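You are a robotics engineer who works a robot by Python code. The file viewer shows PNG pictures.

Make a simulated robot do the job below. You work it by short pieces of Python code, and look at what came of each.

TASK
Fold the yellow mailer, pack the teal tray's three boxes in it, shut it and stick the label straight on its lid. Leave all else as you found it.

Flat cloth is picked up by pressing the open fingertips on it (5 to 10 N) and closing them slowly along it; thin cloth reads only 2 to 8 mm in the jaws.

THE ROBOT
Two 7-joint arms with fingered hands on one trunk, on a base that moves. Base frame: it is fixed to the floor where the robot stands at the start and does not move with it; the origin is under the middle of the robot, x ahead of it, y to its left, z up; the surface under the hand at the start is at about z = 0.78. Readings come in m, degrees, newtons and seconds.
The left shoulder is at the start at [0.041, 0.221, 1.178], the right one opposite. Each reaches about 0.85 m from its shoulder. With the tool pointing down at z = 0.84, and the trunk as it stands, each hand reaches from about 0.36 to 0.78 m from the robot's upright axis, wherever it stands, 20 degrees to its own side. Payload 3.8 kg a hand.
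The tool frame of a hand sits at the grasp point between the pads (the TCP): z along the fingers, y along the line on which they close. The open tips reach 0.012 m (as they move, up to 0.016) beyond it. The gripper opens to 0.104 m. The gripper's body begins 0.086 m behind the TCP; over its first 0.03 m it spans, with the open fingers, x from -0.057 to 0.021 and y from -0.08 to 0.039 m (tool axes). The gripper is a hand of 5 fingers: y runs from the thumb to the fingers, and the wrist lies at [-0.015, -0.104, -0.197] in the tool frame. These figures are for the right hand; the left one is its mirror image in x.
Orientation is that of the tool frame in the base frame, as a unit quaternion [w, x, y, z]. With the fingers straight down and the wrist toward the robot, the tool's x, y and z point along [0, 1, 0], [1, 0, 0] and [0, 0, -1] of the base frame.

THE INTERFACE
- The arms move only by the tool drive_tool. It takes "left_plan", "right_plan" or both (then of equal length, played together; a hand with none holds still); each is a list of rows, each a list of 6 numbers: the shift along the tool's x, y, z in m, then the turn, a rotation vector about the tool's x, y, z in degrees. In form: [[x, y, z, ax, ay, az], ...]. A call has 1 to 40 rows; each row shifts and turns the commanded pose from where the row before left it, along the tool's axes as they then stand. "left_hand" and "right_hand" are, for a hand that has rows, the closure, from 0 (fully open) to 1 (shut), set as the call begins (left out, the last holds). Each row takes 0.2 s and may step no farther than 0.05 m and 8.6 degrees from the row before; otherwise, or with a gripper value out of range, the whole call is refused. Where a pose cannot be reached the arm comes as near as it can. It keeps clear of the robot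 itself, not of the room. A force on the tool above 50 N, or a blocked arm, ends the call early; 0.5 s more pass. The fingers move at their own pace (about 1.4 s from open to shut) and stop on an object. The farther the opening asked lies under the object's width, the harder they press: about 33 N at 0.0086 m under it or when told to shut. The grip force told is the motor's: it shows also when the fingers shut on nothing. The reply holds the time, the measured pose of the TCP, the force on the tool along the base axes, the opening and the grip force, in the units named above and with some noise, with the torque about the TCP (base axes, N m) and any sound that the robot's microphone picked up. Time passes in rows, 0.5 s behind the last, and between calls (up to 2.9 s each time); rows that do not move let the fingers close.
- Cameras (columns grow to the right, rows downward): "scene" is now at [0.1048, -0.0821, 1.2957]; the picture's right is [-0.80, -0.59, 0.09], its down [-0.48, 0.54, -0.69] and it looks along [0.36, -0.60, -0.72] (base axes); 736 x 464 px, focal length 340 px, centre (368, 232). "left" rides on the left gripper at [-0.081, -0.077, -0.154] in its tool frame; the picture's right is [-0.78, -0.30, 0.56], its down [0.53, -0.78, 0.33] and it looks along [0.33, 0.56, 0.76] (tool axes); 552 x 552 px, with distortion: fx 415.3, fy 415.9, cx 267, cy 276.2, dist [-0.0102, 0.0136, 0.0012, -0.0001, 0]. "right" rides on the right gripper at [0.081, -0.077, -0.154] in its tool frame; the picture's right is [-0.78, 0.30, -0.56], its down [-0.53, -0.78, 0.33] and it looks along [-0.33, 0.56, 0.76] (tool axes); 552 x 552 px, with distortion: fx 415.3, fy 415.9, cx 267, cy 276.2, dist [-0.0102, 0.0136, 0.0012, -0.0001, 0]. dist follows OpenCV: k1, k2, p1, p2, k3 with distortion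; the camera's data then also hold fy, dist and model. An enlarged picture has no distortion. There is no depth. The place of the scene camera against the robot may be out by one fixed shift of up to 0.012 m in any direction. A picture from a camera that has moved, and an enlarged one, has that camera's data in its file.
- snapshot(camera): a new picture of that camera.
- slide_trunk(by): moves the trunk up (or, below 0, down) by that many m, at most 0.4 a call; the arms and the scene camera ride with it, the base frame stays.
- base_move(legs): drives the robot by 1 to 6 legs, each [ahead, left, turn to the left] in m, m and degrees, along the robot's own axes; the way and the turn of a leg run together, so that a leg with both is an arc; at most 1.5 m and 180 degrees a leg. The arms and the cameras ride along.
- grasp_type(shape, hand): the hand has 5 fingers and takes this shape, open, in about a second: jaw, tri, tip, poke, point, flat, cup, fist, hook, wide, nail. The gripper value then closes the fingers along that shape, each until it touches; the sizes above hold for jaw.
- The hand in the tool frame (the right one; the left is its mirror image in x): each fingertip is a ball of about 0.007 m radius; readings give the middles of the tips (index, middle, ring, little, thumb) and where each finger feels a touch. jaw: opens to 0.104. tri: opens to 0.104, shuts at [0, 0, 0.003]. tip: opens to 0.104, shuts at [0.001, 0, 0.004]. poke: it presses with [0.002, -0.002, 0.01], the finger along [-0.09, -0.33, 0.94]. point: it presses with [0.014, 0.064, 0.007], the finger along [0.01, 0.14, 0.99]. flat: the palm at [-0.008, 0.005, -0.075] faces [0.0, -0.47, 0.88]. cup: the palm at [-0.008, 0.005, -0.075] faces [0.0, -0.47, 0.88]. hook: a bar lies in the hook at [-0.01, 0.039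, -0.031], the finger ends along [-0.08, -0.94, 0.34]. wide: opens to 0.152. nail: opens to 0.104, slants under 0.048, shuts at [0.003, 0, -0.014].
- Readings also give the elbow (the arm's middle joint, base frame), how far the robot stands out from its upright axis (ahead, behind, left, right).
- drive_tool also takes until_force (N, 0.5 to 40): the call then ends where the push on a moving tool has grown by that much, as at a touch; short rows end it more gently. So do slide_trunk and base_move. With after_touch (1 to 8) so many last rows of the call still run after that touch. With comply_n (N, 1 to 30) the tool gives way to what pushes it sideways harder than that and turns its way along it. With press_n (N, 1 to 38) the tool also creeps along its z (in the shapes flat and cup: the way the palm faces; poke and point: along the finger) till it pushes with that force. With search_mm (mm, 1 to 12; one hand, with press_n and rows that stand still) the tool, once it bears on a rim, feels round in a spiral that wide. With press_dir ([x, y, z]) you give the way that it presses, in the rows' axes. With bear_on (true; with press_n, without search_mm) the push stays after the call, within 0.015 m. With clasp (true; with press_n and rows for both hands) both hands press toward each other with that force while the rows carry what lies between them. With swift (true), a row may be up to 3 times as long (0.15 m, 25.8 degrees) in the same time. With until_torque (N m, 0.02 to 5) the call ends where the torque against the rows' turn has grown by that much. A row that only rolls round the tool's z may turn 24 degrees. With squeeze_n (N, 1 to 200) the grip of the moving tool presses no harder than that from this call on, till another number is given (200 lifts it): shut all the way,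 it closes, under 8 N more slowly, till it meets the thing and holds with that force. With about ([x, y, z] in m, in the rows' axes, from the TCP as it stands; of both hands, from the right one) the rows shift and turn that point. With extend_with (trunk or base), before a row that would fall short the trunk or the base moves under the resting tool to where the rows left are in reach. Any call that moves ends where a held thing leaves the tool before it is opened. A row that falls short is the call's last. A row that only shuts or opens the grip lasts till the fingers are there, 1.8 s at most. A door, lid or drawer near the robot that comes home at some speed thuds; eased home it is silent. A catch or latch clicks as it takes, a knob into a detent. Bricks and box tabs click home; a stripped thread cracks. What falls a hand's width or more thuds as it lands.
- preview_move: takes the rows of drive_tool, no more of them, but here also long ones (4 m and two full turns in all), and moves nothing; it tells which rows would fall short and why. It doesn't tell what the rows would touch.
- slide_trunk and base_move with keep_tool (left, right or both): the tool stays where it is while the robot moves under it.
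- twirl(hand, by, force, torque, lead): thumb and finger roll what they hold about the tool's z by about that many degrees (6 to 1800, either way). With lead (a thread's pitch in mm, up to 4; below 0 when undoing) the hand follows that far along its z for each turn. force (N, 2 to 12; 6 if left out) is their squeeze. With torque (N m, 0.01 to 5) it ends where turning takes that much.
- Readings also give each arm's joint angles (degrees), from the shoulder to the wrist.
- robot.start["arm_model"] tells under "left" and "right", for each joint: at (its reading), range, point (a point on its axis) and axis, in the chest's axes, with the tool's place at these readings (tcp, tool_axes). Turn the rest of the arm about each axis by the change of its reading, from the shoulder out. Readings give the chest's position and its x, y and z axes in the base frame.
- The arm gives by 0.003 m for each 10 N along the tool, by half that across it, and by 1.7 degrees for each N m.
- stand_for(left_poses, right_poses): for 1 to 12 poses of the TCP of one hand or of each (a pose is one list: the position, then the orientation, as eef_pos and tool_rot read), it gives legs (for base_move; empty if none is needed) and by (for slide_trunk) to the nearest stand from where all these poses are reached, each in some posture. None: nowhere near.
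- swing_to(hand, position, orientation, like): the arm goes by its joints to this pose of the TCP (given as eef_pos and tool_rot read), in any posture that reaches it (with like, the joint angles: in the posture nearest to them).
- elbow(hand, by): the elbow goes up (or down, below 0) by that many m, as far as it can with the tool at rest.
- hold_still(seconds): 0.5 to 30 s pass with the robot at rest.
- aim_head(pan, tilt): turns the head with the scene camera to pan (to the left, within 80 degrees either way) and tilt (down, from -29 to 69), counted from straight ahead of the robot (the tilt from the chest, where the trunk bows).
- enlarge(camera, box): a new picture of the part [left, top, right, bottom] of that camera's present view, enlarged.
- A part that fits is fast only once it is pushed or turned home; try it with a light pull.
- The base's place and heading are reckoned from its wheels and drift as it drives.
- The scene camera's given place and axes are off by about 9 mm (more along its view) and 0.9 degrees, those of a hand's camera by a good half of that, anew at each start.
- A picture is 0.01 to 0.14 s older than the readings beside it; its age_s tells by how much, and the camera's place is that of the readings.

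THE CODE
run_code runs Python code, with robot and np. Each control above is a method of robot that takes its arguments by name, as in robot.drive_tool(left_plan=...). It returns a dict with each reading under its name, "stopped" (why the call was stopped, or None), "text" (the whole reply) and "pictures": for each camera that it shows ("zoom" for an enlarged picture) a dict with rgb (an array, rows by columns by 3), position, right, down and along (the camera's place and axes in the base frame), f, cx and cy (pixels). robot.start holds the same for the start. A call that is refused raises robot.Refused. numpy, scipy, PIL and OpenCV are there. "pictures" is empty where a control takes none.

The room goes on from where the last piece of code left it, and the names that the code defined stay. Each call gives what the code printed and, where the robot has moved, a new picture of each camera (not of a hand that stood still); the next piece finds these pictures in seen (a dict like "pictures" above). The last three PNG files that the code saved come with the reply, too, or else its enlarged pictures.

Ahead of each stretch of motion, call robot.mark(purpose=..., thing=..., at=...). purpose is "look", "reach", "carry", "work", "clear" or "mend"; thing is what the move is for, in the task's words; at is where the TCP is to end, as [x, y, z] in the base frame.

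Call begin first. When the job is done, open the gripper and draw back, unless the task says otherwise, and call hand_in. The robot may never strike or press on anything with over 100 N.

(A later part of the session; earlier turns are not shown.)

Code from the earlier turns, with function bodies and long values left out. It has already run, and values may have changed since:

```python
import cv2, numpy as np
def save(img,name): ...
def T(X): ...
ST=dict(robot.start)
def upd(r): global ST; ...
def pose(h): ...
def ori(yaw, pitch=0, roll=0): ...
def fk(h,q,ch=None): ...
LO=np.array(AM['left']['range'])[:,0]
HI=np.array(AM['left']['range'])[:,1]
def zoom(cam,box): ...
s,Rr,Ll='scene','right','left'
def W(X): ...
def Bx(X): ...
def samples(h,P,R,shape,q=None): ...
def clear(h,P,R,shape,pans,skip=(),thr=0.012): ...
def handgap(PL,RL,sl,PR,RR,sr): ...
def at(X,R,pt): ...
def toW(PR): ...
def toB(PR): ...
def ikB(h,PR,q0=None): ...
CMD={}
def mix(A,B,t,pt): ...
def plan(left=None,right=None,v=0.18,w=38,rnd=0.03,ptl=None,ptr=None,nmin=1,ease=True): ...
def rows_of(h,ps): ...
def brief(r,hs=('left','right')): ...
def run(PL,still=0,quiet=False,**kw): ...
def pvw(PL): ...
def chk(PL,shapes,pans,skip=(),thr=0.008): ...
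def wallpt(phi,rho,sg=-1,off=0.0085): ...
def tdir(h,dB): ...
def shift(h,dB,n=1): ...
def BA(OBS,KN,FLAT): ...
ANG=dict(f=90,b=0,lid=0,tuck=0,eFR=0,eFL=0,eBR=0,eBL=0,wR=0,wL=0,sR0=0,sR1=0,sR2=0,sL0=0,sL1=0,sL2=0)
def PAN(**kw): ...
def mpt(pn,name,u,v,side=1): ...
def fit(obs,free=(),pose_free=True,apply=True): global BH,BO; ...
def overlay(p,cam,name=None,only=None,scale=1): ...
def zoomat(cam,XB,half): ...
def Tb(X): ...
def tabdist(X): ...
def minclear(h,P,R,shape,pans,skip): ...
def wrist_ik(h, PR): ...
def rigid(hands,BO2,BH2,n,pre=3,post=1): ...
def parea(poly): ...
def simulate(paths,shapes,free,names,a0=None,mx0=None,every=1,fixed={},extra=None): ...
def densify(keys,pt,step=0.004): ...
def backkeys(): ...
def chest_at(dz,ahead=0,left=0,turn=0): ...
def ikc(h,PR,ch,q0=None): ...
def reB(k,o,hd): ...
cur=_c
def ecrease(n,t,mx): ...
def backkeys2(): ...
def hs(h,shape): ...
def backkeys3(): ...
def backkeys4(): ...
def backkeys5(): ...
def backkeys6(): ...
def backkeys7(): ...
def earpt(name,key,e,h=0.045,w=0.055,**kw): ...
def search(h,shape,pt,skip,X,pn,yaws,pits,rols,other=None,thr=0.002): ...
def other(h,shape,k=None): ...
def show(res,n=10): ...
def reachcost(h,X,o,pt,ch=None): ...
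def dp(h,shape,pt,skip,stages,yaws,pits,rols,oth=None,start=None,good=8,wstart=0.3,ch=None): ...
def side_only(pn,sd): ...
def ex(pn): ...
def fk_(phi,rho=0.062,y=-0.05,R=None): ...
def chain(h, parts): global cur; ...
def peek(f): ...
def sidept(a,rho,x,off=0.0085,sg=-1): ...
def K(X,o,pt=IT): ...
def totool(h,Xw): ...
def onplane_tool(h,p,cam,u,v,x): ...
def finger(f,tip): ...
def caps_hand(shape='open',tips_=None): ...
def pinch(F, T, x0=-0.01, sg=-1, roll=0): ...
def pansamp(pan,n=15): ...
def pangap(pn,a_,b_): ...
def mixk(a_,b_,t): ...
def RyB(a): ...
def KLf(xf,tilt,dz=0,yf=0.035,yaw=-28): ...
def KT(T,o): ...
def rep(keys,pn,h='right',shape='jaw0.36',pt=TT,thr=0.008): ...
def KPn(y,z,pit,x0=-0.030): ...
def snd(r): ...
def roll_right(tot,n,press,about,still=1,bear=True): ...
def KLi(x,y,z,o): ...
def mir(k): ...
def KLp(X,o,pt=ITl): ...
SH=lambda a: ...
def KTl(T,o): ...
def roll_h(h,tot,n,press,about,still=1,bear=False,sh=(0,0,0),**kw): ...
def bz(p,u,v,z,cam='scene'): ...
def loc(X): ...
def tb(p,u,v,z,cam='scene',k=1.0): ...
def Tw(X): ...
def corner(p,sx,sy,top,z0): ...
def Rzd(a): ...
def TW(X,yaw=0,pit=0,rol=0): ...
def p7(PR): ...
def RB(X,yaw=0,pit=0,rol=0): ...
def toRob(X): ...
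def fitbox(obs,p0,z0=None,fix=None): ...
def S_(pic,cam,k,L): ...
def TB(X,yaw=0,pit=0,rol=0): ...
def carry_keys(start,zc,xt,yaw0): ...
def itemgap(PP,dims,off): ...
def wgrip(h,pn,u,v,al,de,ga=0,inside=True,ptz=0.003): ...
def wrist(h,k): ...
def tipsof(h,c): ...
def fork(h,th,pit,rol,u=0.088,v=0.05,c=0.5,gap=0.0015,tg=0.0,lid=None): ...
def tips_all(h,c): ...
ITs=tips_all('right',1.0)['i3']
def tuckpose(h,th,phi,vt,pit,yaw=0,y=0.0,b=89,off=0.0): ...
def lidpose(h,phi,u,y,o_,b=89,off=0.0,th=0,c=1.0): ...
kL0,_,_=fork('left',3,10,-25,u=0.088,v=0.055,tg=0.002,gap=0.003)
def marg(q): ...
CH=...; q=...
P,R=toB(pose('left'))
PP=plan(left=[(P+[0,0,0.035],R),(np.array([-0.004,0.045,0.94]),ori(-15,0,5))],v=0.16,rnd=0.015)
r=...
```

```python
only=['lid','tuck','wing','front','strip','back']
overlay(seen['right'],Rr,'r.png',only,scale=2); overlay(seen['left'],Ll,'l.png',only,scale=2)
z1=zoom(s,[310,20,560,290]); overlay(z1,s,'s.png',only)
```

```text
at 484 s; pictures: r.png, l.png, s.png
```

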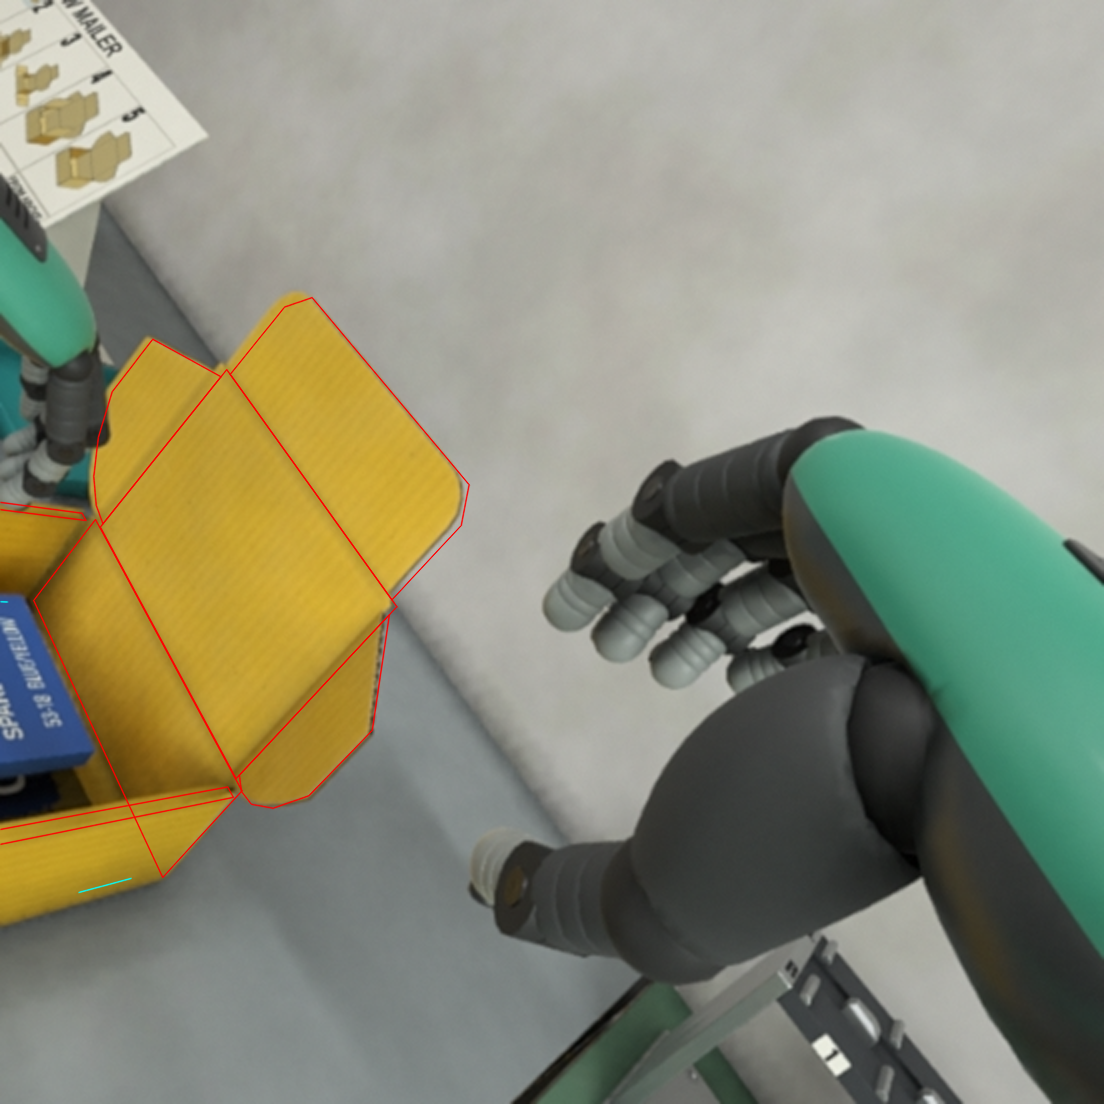

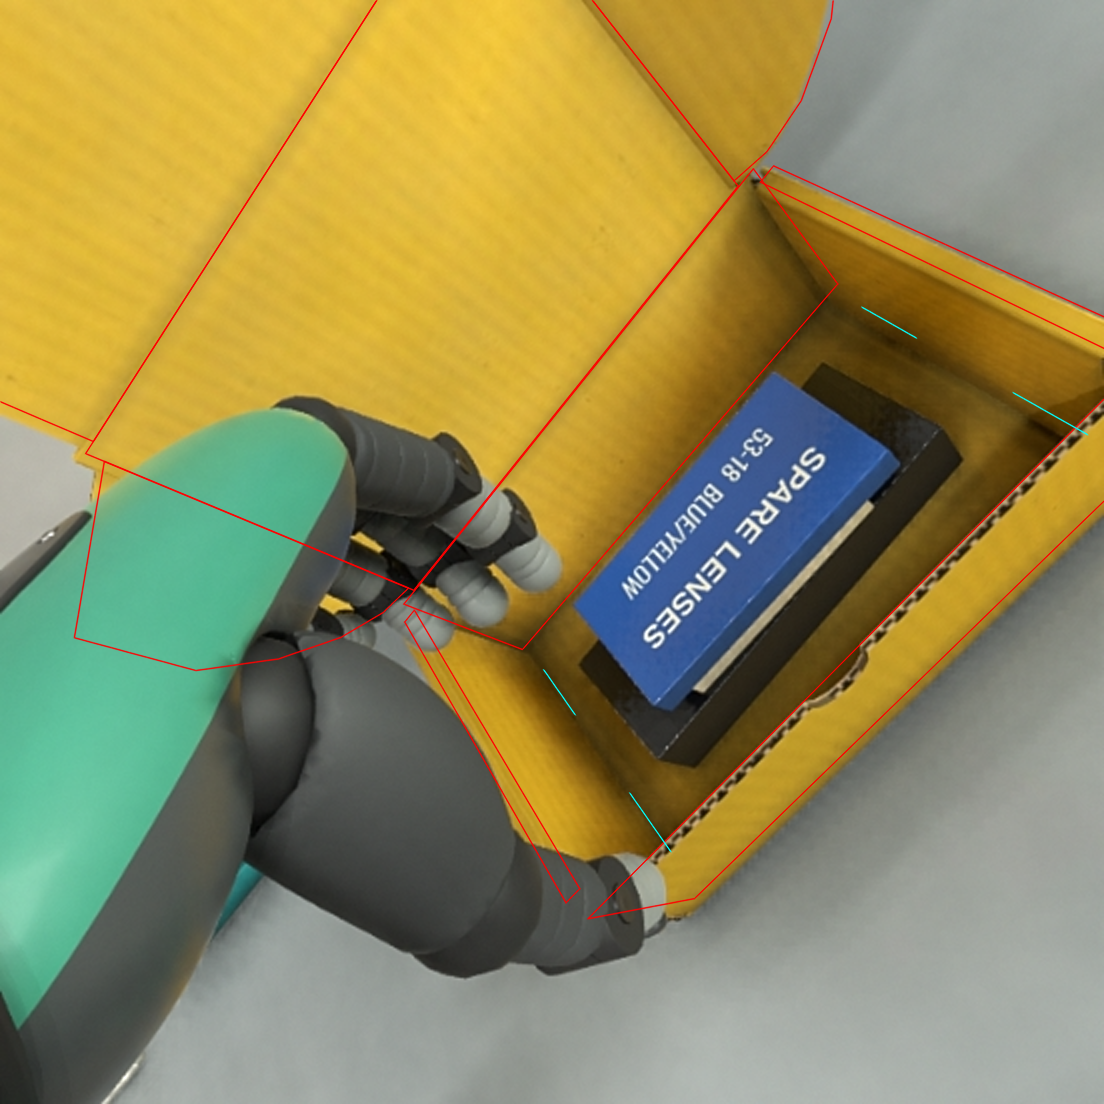

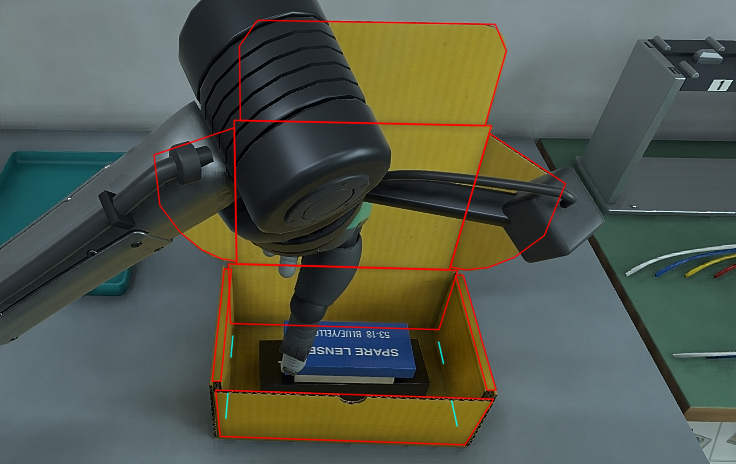

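```python
pr,pl=seen['right'],seen['left']; h2=lambda u,v:(u/2-0.25,v/2-0.25)
obs=[(pr,Rr,*h2(151,337),('wingL',.11,.068,0)),(pr,Rr,*h2(222,364),('lid',.103,.139,0)),(pr,Rr,*h2(391,607),('lid',-.103,.139,0)),(pr,Rr,*h2(373,735),('wingR',.11,.068,0)),
     (pl,Ll,*h2(76,458),('lid',.103,.139,0)),(pl,Ll,*h2(733,187),('lid',-.103,.002,0)),(pl,Ll,*h2(840,679),('front',0,.0778,0)),
     (z1,s,490,126,('lid',-.103,.139,0)),(z1,s,352,395,('front',0,.0778,0)),(z1,s,566,187,('wingR',.11,.068,0))]
fit(obs,free=('lid','wR','wL'),apply=False)
fit(obs[:7],free=('lid','wR','wL'),apply=False)
```

```text
moved [-1.5  1.4] turn -0.13 {'lid': -0.7, 'wR': 29.9, 'wL': 1.0} res mm [0.4 1.6 1.4 1.1 2.7 1.1 1.5 1.2 0.6 2.5]
moved [-2.   1.6] turn -0.20 {'lid': -0.9, 'wR': 29.1, 'wL': 1.1} res mm [0.3 1.6 1.5 1.  2.7 1.3 1. ]
at 484 s; pictures: none, as the robot has not moved
```

```python
fit(obs,free=('lid','wR','wL'))
kLi,yL,_=fork('left',ANG['wL'],10,-25,u=0.089,v=0.055,tg=0.003,gap=0.004)
kRi,yR,_=fork('right',ANG['wR'],10,-25,u=0.089,v=0.054,tg=0.004,gap=0.004)
print(yL,yR)
for h,k in(('left',kLi),('right',kRi)):
    sg=1 if h=='left' else -1
    print(h,k[0],k[1][:,2].round(2),ikB(h,k,[68,23,-26,63,90,-99,-100]))
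    for d in ([0,0,0.05],[-0.01,0.0,0.05],[-0.02,sg*0.01,0.05],[-0.008,sg*0.025,0.04],[-0.0,sg*0.04,0.02]):
        d=np.array(d); w_=[min(clear(h,k[0]+t*d,k[1],'jaw0.50',PAN(),thr=0.05).items(),key=lambda kv:kv[1]) for t in (0.25,0.5,0.75,1)]
        print('  ',d,w_,ikB(h,(k[0]+d,k[1]),[68,23,-26,63,90,-99,-100])[:2])
```

```text
moved [-1.5  1.4] turn -0.13 {'lid': -0.7, 'wR': 29.9, 'wL': 1.0} res mm [0.4 1.6 1.4 1.1 2.7 1.1 1.5 1.2 0.6 2.5]
140.0 115.5
left [0.0762 0.1377 0.9533] [ 0.15 -0.43 -0.89] (array([  81.,    9.,  -32.,   39.,   89., -109., -118.]), np.float64(0.0), np.float64(0.0))
   [0.   0.   0.05] [('l3-tuck', 5), ('l3-tuck', 6), ('l3-tuck', 7), ('l3-tuck', 8)] (array([  85.,    8.,  -31.,   38.,   90., -112., -114.]), np.float64(0.0))
   [-0.01  0.    0.05] [('t2-wingL', 3), ('t3-wingL', 2), ('t3-wingL', 4), ('t3-wingL', 13)] (array([  82.,   10.,  -31.,   45.,   92., -112., -111.]), np.float64(0.0))
   [-0.02  0.01  0.05] [('t2-wingL', 1), ('t3-wingL', -3), ('t3-wingL', 3), ('t3-wingL', 16)] (array([  80.,   13.,  -31.,   51.,   94., -112., -108.]), np.float64(0.0))
   [-0.008  0.025  0.04 ] [('t2-wingL', 4), ('t3-wingL', 3), ('t3-wingL', 5), ('t3-wingL', 14)] (array([  83.,   14.,  -34.,   44.,   95., -112., -114.]), np.float64(0.0))
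   [-0.    0.04  0.02] [('l3-lid', 5), ('l3-wingL', 9), ('r3-wingL', 11), ('r3-wingL', 13)] (array([  83.,   14.,  -35.,   39.,   94., -112., -119.]), np.float64(0.0))
right [ 0.0588 -0.1293  0.9557] [ 0.31  0.32 -0.89] (array([  59.,   34.,  -18.,   75.,   94., -100.,  -95.]), np.float64(0.0), np.float64(0.0))
   [0.   0.   0.05] [('l3-tuck', 5), ('l3-tuck', 6), ('l3-tuck', 7), ('l3-tuck', 8)] (array([  65.,   34.,  -18.,   75.,   95., -103.,  -91.]), np.float64(0.0))
   [-0.01  0.    0.05] [('t2-wingR', 4), ('t3-wingR', 2), ('t3-wingR', 5), ('t3-wingR', 15)] (array([  63.,   35.,  -17.,   78.,   96., -103.,  -89.]), np.float64(0.0))
   [-0.02 -0.01  0.05] [('t2-wingR', 4), ('t3-wingR', 1), ('t3-wingR', 6), ('t3-wingR', 18)] (array([  61.,   37.,  -15.,   81.,   97., -104.,  -89.]), np.float64(0.0))
   [-0.008 -0.025  0.04 ] [('l3-tuck', 7), ('l3-tuck', 10), ('t3-wingR', 13), ('l3-tuck', 21)] (array([  62.,   37.,  -16.,   76.,   97., -105.,  -93.]), np.float64(0.0))
   [-0.   -0.04  0.02] [('l3-lid', 4), ('r3-wingR', 5), ('r3-wingR', 1), ('m3-wingR', 4)] (array([  62.,   37.,  -17.,   71.,   96., -104.,  -98.]), np.float64(0.0))
at 484 s; pictures: none, as the robot has not moved
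```

```python
hR=(kRi[0]+[-0.006,-0.02,0.055],kRi[1]); hL=(kLi[0]+[-0.004,0.012,0.055],ori(-137,10,25))
for name,kk in (('hover',hR),('pre',(np.array([0.0,-0.19,1.03]),ori(105,10,-22)))):
    qt,e,ea=ikB('right',kk,[58,38,-20,85,90,-95,-82]); q0_=np.array(ST['right_joint angles']); print(name,qt,e)
    for t in np.linspace(0,1,9):
        P,R,pts=fk('right',q0_+(qt-q0_)*t); k=toB((P,R)); c=clear('right',*k,'jaw0.50',PAN(),thr=0.05)
        print('  ',k[0].round(3),Bx(pts[3]).round(2),list(c.items())[:1],handgap(*toB(pose('left')),'jaw0.36',*k,'jaw0.50')[0])
PP=plan(left=[(np.array([-0.01,0.13,1.0]),ori(-80,5,18)),hL],v=0.2,w=42,rnd=0.05)
print(pvw(PP),chk(PP,{'left':'jaw0.50','right':'jaw0.52'},PAN(),thr=0.025))
```

```text
hover [  64.   37.  -18.   75.   98. -105.  -92.] 0.0
   [-0.075 -0.259  1.111] [-0.53 -0.42  1.22] [] 200
   [ 0.015 -0.283  1.177] [-0.49 -0.44  1.19] [] 232
   [ 0.08  -0.332  1.216] [-0.46 -0.45  1.16] [] 229
   [ 0.122 -0.382  1.208] [-0.41 -0.44  1.13] [] 244
   [ 0.145 -0.4    1.156] [-0.37 -0.43  1.1 ] [] 251
   [ 0.149 -0.374  1.089] [-0.34 -0.42  1.08] [] 240
   [ 0.132 -0.309  1.032] [-0.3  -0.39  1.05] [] 226
   [ 0.097 -0.227  1.004] [-0.27 -0.36  1.03] [] 220
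   [ 0.049 -0.15   1.006] [-0.24 -0.32  1.02] [('l3-tuck', 21)] 128
pre [  54.   47.   -8.   91.  102. -102.  -78.] 0.0
   [-0.075 -0.259  1.111] [-0.53 -0.42  1.22] [] 200
   [ 0.006 -0.268  1.176] [-0.5  -0.44  1.2 ] [] 226
   [ 0.065 -0.302  1.217] [-0.46 -0.44  1.17] [] 212
   [ 0.103 -0.342  1.216] [-0.43 -0.45  1.14] [] 216
   [ 0.121 -0.361  1.177] [-0.4  -0.44  1.12] [] 219
   [ 0.118 -0.345  1.119] [-0.37 -0.43  1.09] [] 211
   [ 0.094 -0.3    1.068] [-0.34 -0.41  1.06] [] 204
   [ 0.053 -0.243  1.04 ] [-0.31 -0.39  1.03] [] 218
   [ 0.002 -0.193  1.034] [-0.29 -0.36  1.01] [] 156
17 rows: every row is in reach near: {'l:l3-tuck': (13, 16), 'l:r3-tuck': (19, 16), 'l:l2-tuck': (20, 16), 'l:t3-wingL': (21, 14)} gap: (209, 'cam', 'i3', 0)
at 484 s; pictures: scene
```

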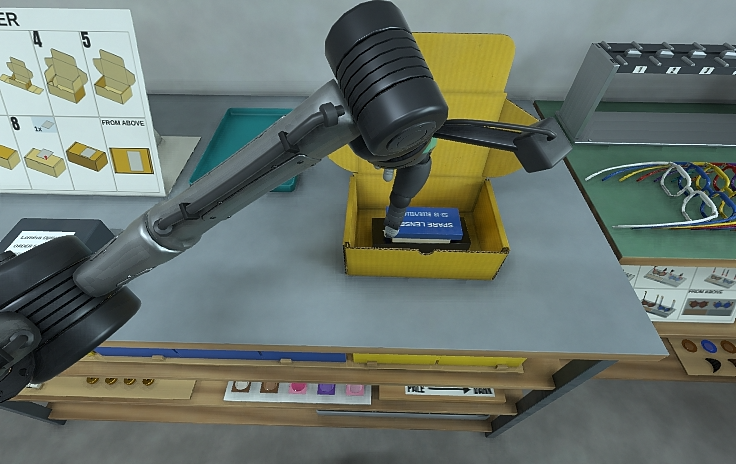

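```python
kk=(np.array([0.0,-0.19,1.035]),ori(105,10,-22)); pw=p7(toW(kk)) if True else None
print(pw)
robot.mark(purpose='reach',thing='mailer lid wings',at=toW(kRi)[0].tolist())
try:
    r=upd(robot.swing_to(hand='right',position=list(pw[:3]),orientation=list(pw[3:]),like=[54,47,-8,91,102,-102,-78])); CMD.clear(); brief(r)
    if not r['stopped']:
        PP=plan(left=[(np.array([-0.01,0.13,1.0]),ori(-80,5,18)),hL],right=[hR],v=0.2,w=42,rnd=0.05)
        t=pvw(PP); print(t,chk(PP,{'left':'jaw0.50','right':'jaw0.50'},PAN(),thr=0.02))
        if 'every row' in t: r=run(PP,left_hand=0.5,right_hand=0.5,squeeze_n=8)
except robot.Refused as e: print('refused',e)
```

```text
[0.42364516029280297, -0.7376842249170196, 1.035, 0.19447894489207126, 0.07010619046469257, 0.9755173223890421, 0.07502676703089912]
t=487.9 stop=None
 l tcp[-0.0698  0.0409  0.9404] idx[-0.0329  0.0252  0.9366] thb[-0.1092  0.0521  0.938 ] F[ 0.3  0.4 -0.3] w=0.0680 g=0.0 q=[61, 14, -56, 118, 25, -107, 49]
 r tcp[-0.0005 -0.1895  1.0351] idx[-0.0128 -0.1612  1.0351] thb[ 0.0093 -0.2201  1.0268] F[-0.2 -0.7  0.2] w=0.0495 g=0.0 q=[62, 61, -28, 91, 116, -89, -82]
17 rows: every row is in reach near: {'l:l3-tuck': (13, 16), 'r:l3-tuck': (18, 16), 'l:r3-tuck': (19, 16), 'l:l2-tuck': (20, 16)} gap: (153, 'palm', 'm2', 0)
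t=491.8 stop=None
 l tcp[0.0726 0.1481 1.0073] idx[0.0459 0.1282 1.0065] thb[0.0983 0.1693 0.9987] F[ 1.3 -0.3  0.6] w=0.0518 g=0.0 q=[85, 14, -38, 44, 99, -108, -110]
 r tcp[ 0.0524 -0.1501  1.011 ] idx[ 0.0339 -0.1212  1.011 ] thb[ 0.0674 -0.1796  1.0028] F[-0.   0.9  1.1] w=0.0517 g=0.2 q=[71, 46, -34, 74, 110, -96, -94]
  >left joints allow a turn about the tool's z of: [60.0, -270.0]
  >right joints allow a turn about the tool's z of: [240.0, -90.0]
at 492 s; pictures: scene, right, left
```

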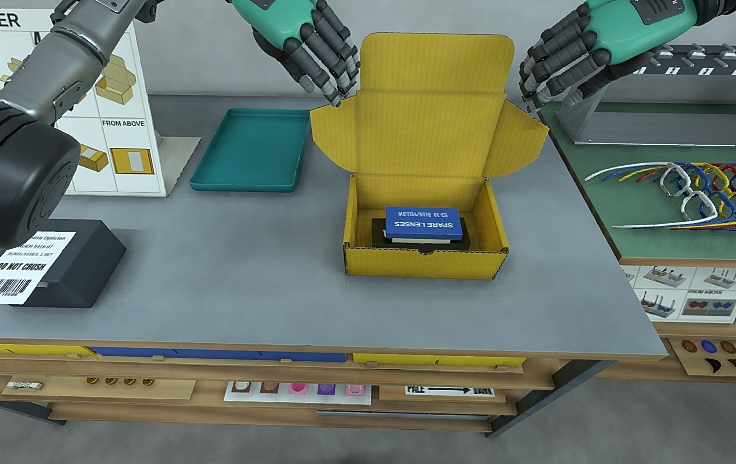

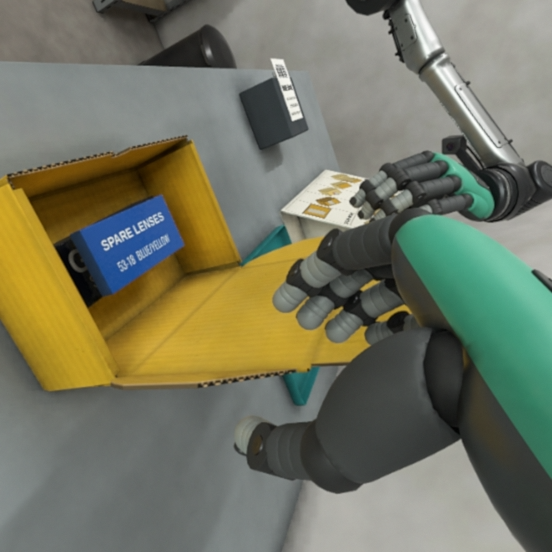

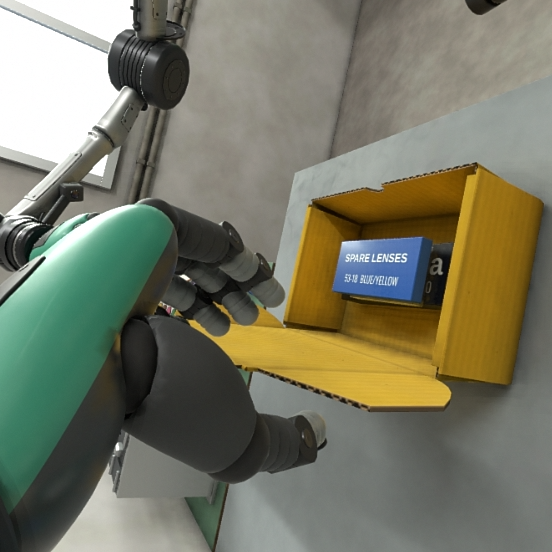

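```python
overlay(seen['right'],Rr,'r.png',only,scale=2); overlay(seen['left'],Ll,'l.png',only,scale=2)
z1=zoom(s,[295,20,565,290]); overlay(z1,s,'s.png',only)
pr,pl=seen['right'],seen['left']
```

```text
at 492 s; pictures: r.png, l.png, s.png
```

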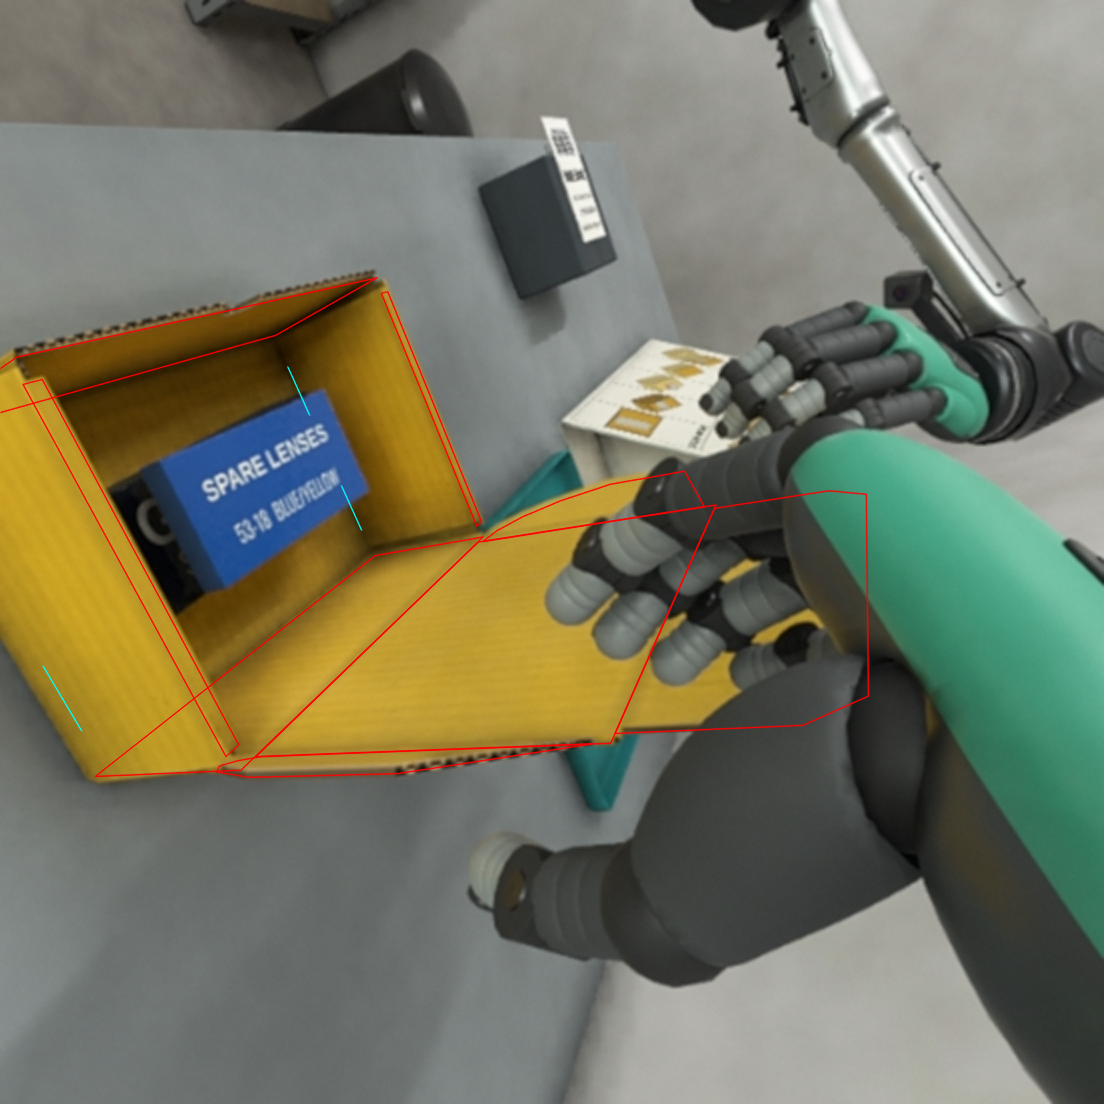

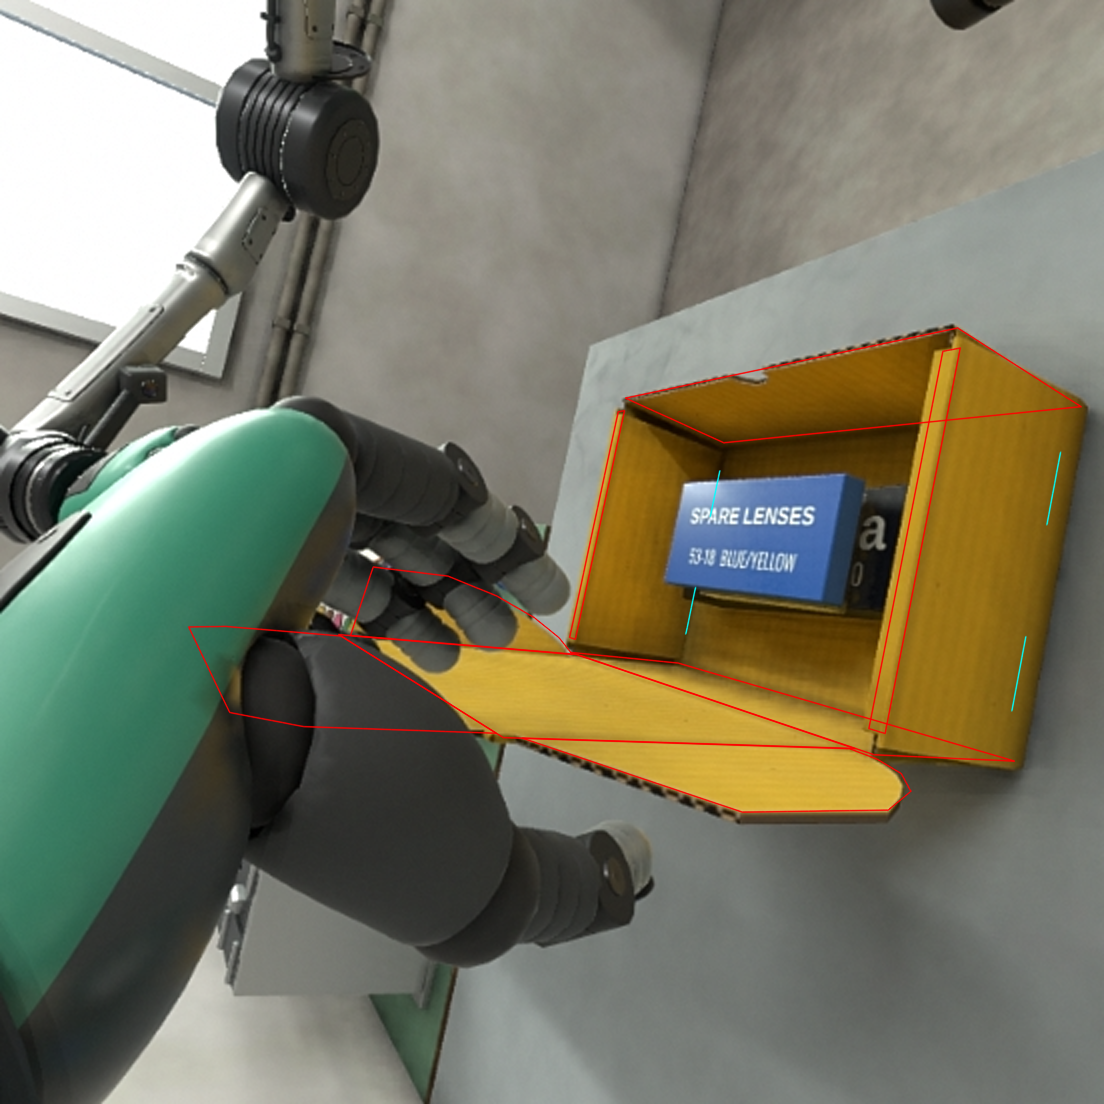

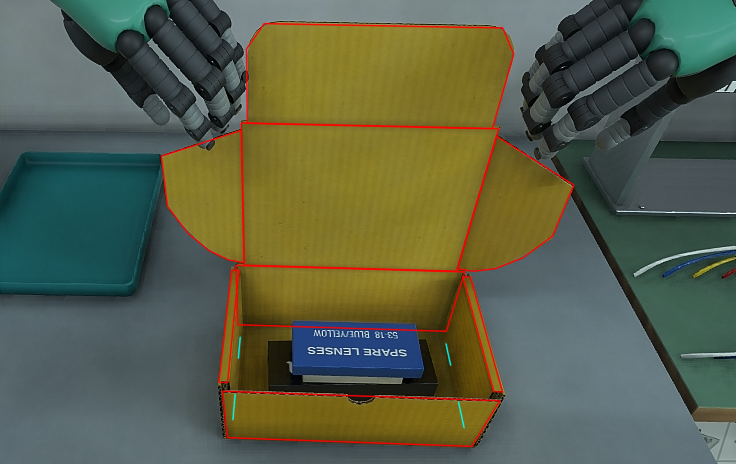

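```python
ANG['wL']=0.0
kLi,yL,_=fork('left',0,10,-25,u=0.089,v=0.055,tg=0.002,gap=0.003)
sch=[(8,33,10,-25,.055),(18,37,10,-25,.054),(30,42,10,-26,.053),(45,50,9,-28,.052),(61,62,8,-30,.05),(80,80,5,-30,.049)]
KL=[fork('left',a,pi_,ro,u=0.089,v=v)[0] for a,b,pi_,ro,v in sch]; KR=[fork('right',b,pi_,ro,u=0.089,v=v)[0] for a,b,pi_,ro,v in sch]
def both(keysL,keysR,ns):
    out={'left':[],'right':[]}
    for h,ks in(('left',keysL),('right',keysR)):
        a=toB(cur(h))
        for k,n in zip(ks,ns):
            out[h]+=[toW(mix(a,k,t,np.zeros(3))) for t in np.linspace(0,1,n+1)[1:]]; a=k
    return out
CMD.clear()
PP=both([kLi]+KL,[kRi]+KR,[5,2,2,2,2,2,3])
print(pvw(PP)); print(chk({h:v[:5] for h,v in PP.items()},{'left':'jaw0.50','right':'jaw0.50'},PAN(),thr=0.006))
print(max(np.linalg.norm(x[3:]) for x in rows_of('left',PP['left'])), handgap(*KL[-1],'jaw0.50',*KR[-1],'jaw0.50'))
a,mx=simulate({h:[toB(k) for k in v] for h,v in PP.items()},{'left':'jaw0.50','right':'jaw0.50'},('lid','wL','wR','tuck'),('lid','wingL','wingR','tuck'),every=2)
```

```text
18 rows: every row is in reach
near: {'l:t2-wingL': (2, 4), 'l:l3-lid': (3, 4), 'l:t3-wingL': (4, 2), 'l:l3-tuck': (4, 3), 'r:l3-lid': (4, 4), 'r:t2-wingR': (4, 4), 'r:l3-tuck': (5, 4), 'l:t1-wingL': (6, 4), 'l:l3-wingL': (6, 4)} gap: (165, 'r2', 'r2', 4)
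6.297679023992469 (59, 'm1', 'm1')
0 {'lid': 0, 'wL': 0, 'wR': 27, 'tuck': 0} []
2 {'lid': 0, 'wL': 0, 'wR': 27, 'tuck': 0} []
4 {'lid': 0, 'wL': 0, 'wR': 27, 'tuck': 0} []
6 {'lid': 0, 'wL': 7, 'wR': 32, 'tuck': 0} ['r:l3-lid 0.5N', 'l:t2-wingL 0.4N', 'r:t2-wingR 0.3N']
8 {'lid': 0, 'wL': 16, 'wR': 36, 'tuck': 0} ['r:l3-lid 0.8N', 'l:t2-wingL 0.7N', 'r:t2-wingR 0.5N']
10 {'lid': 0, 'wL': 28, 'wR': 40, 'tuck': 0} ['l:l3-lid 1.1N', 'l:t2-wingL 0.9N', 'r:t2-wingR 0.8N']
12 {'lid': 0, 'wL': 43, 'wR': 48, 'tuck': 0} ['r:l3-lid 1.2N', 'l:t2-wingL 1.2N', 'r:t2-wingR 1.2N', 'r:l3-tuck 0.2N']
14 {'lid': 0, 'wL': 59, 'wR': 60, 'tuck': 0} ['r:l3-lid 0.9N', 'l:t2-wingL 1.6N', 'r:t2-wingR 1.6N', 'r:l3-tuck 0.4N']
16 {'lid': 0, 'wL': 72, 'wR': 73, 'tuck': 0} ['l:l3-lid 1.0N', 'l:t2-wingL 1.9N', 'r:t2-wingR 1.9N']
17 {'lid': 0, 'wL': 79, 'wR': 79, 'tuck': 0} ['l:l3-lid 0.8N', 'l:t2-wingL 2.0N', 'r:t2-wingR 2.0N']
at 492 s; pictures: scene
```

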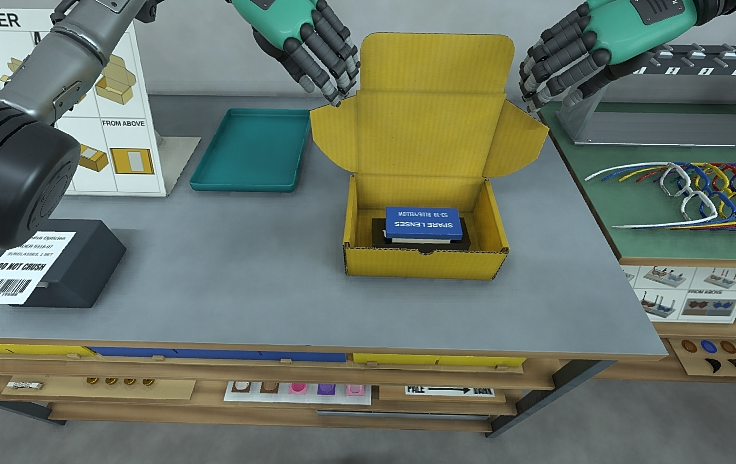

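```python
robot.mark(purpose='work',thing='mailer lid wings',at=toW(KL[-1])[0].tolist())
r=run(PP,still=1)
ANG['wL']=ANG['wR']=79.
```

```text
t=496.1 stop=None
 l tcp[0.0446 0.0925 0.9548] idx[0.0475 0.0595 0.9508] thb[0.04   0.1248 0.9484] F[ 0.4  1.4 -0.6] w=0.0514 g=0.0 q=[63, 32, -48, 106, 58, -66, -33]
 r tcp[ 0.0454 -0.0913  0.955 ] idx[ 0.0478 -0.0573  0.9516] thb[ 0.0404 -0.1259  0.9492] F[ 0.1 -1.3  0.1] w=0.0530 g=0.0 q=[56, 57, -40, 111, 78, -58, -47]
  >left_touch: [-, -, -, -, [-0.0027, -0.0328, -0.0211]]
  >right_touch: [-, -, -, -, [0.0013, -0.0292, 0.0028]]
  >left joints allow a turn about the tool's z of: [170.0, -150.0]
  >right joints allow a turn about the tool's z of: [180.0, -160.0]
at 496 s; pictures: scene, right, left
```

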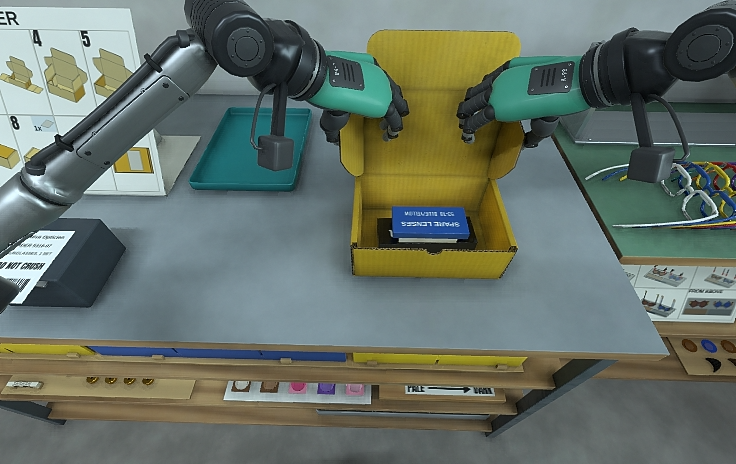

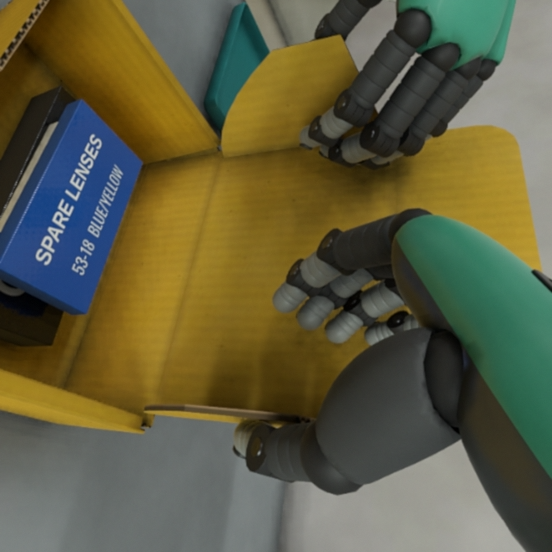

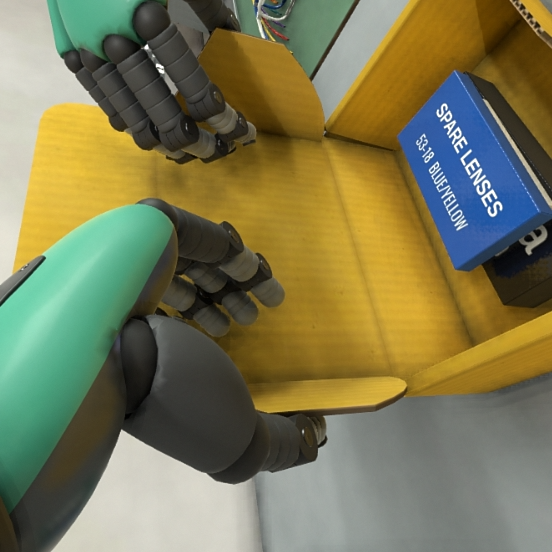

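```python
pr,pl=seen['right'],seen['left']
z1=zoom(s,[310,20,560,290]); save(z1['rgb'],'s.png')
save(cv2.resize(pr['rgb'],None,fx=2,fy=2,interpolation=cv2.INTER_CUBIC),'r.png'); save(cv2.resize(pl['rgb'],None,fx=2,fy=2,interpolation=cv2.INTER_CUBIC),'l.png')
```

```text
at 496 s; pictures: s.png, r.png, l.png
```

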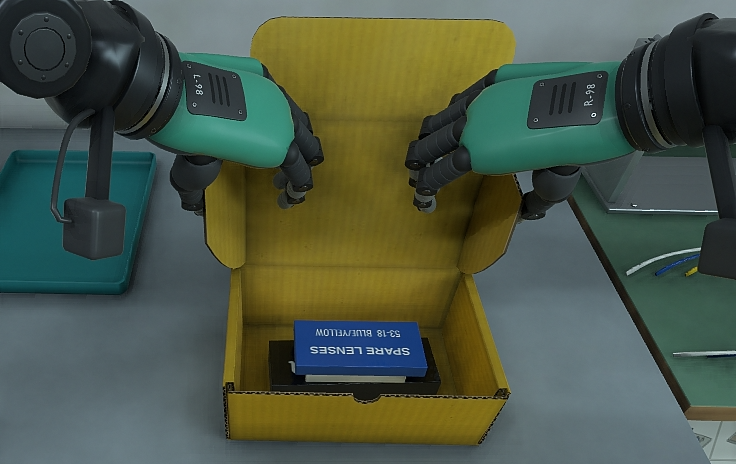

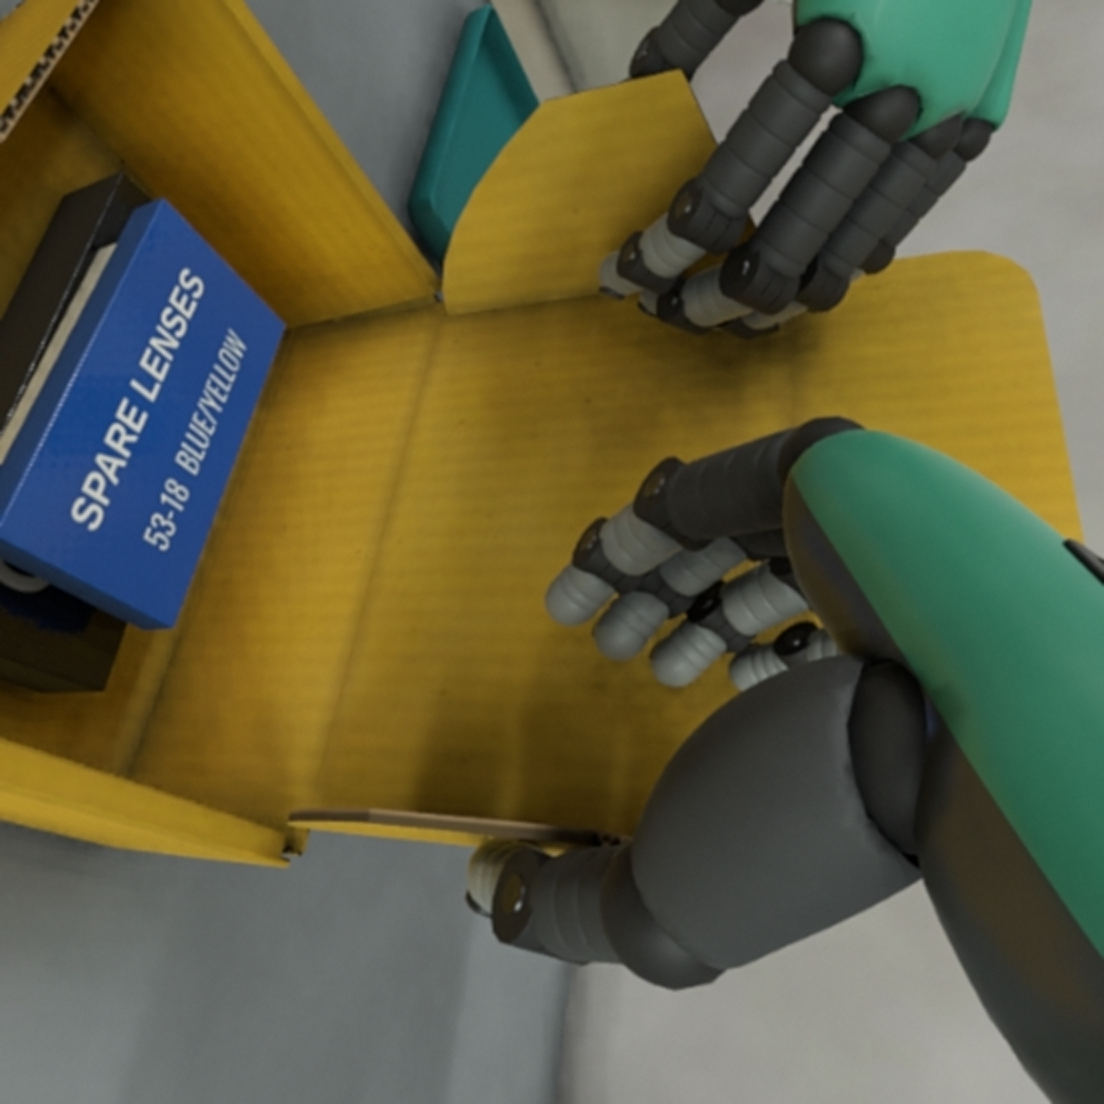

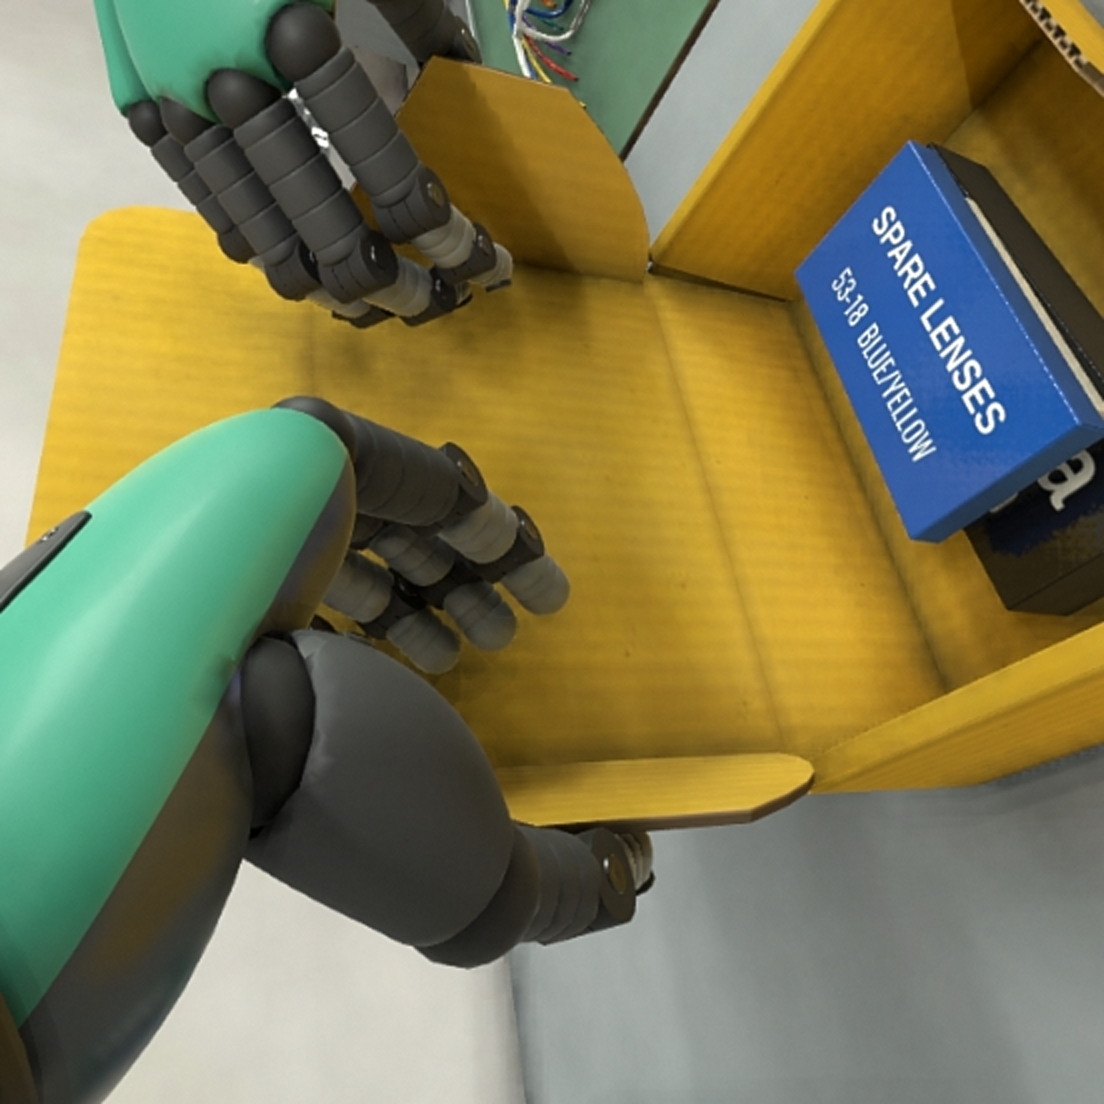

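```python
obs=[(pr,Rr,*h2(683,70),('wingL',.11,.068,1)),(pr,Rr,*h2(540,101),('wingL',.063,.068,1)),(pr,Rr,*h2(447,312),('wingL',.003,0.0015,1)),
     (pl,Ll,*h2(432,57),('wingR',.11,.068,1)),(pl,Ll,*h2(568,89),('wingR',.063,.068,1)),(pl,Ll,*h2(643,281),('wingR',.003,0.0015,1)),(pl,Ll,*h2(750,817),('wingL',.063,.068,0)),
     (pr,Rr,*h2(372,816),('wingR',.063,.068,0)),
     (z1,s,366,396,('front',0,.0778,0)),(z1,s,228,391,('front',.111,.0778,0)),(z1,s,506,399,('front',-.111,.0778,0)),(z1,s,386,17,('tuck',0,.072,0))]
fit(obs,free=('lid','wR','wL'))
overlay(pr,Rr,'r.png',only,scale=1.5); overlay(pl,Ll,'l.png',only,scale=1.5); overlay(z1,s,'s.png',only)
print(toB(pose('left'))[0],toB(pose('right'))[0])
```

```text
moved [ -0.4 -10.3] turn 0.91 {'lid': -2.0, 'wR': 83.9, 'wL': 65.0} res mm [0.6 2.6 0.2 0.5 0.4 1.  0.6 0.4 0.9 0.9 0.9 2.5]
[0.0466 0.1021 0.9548] [ 0.0444 -0.0817  0.955 ]
at 496 s; pictures: r.png, l.png, s.png
```

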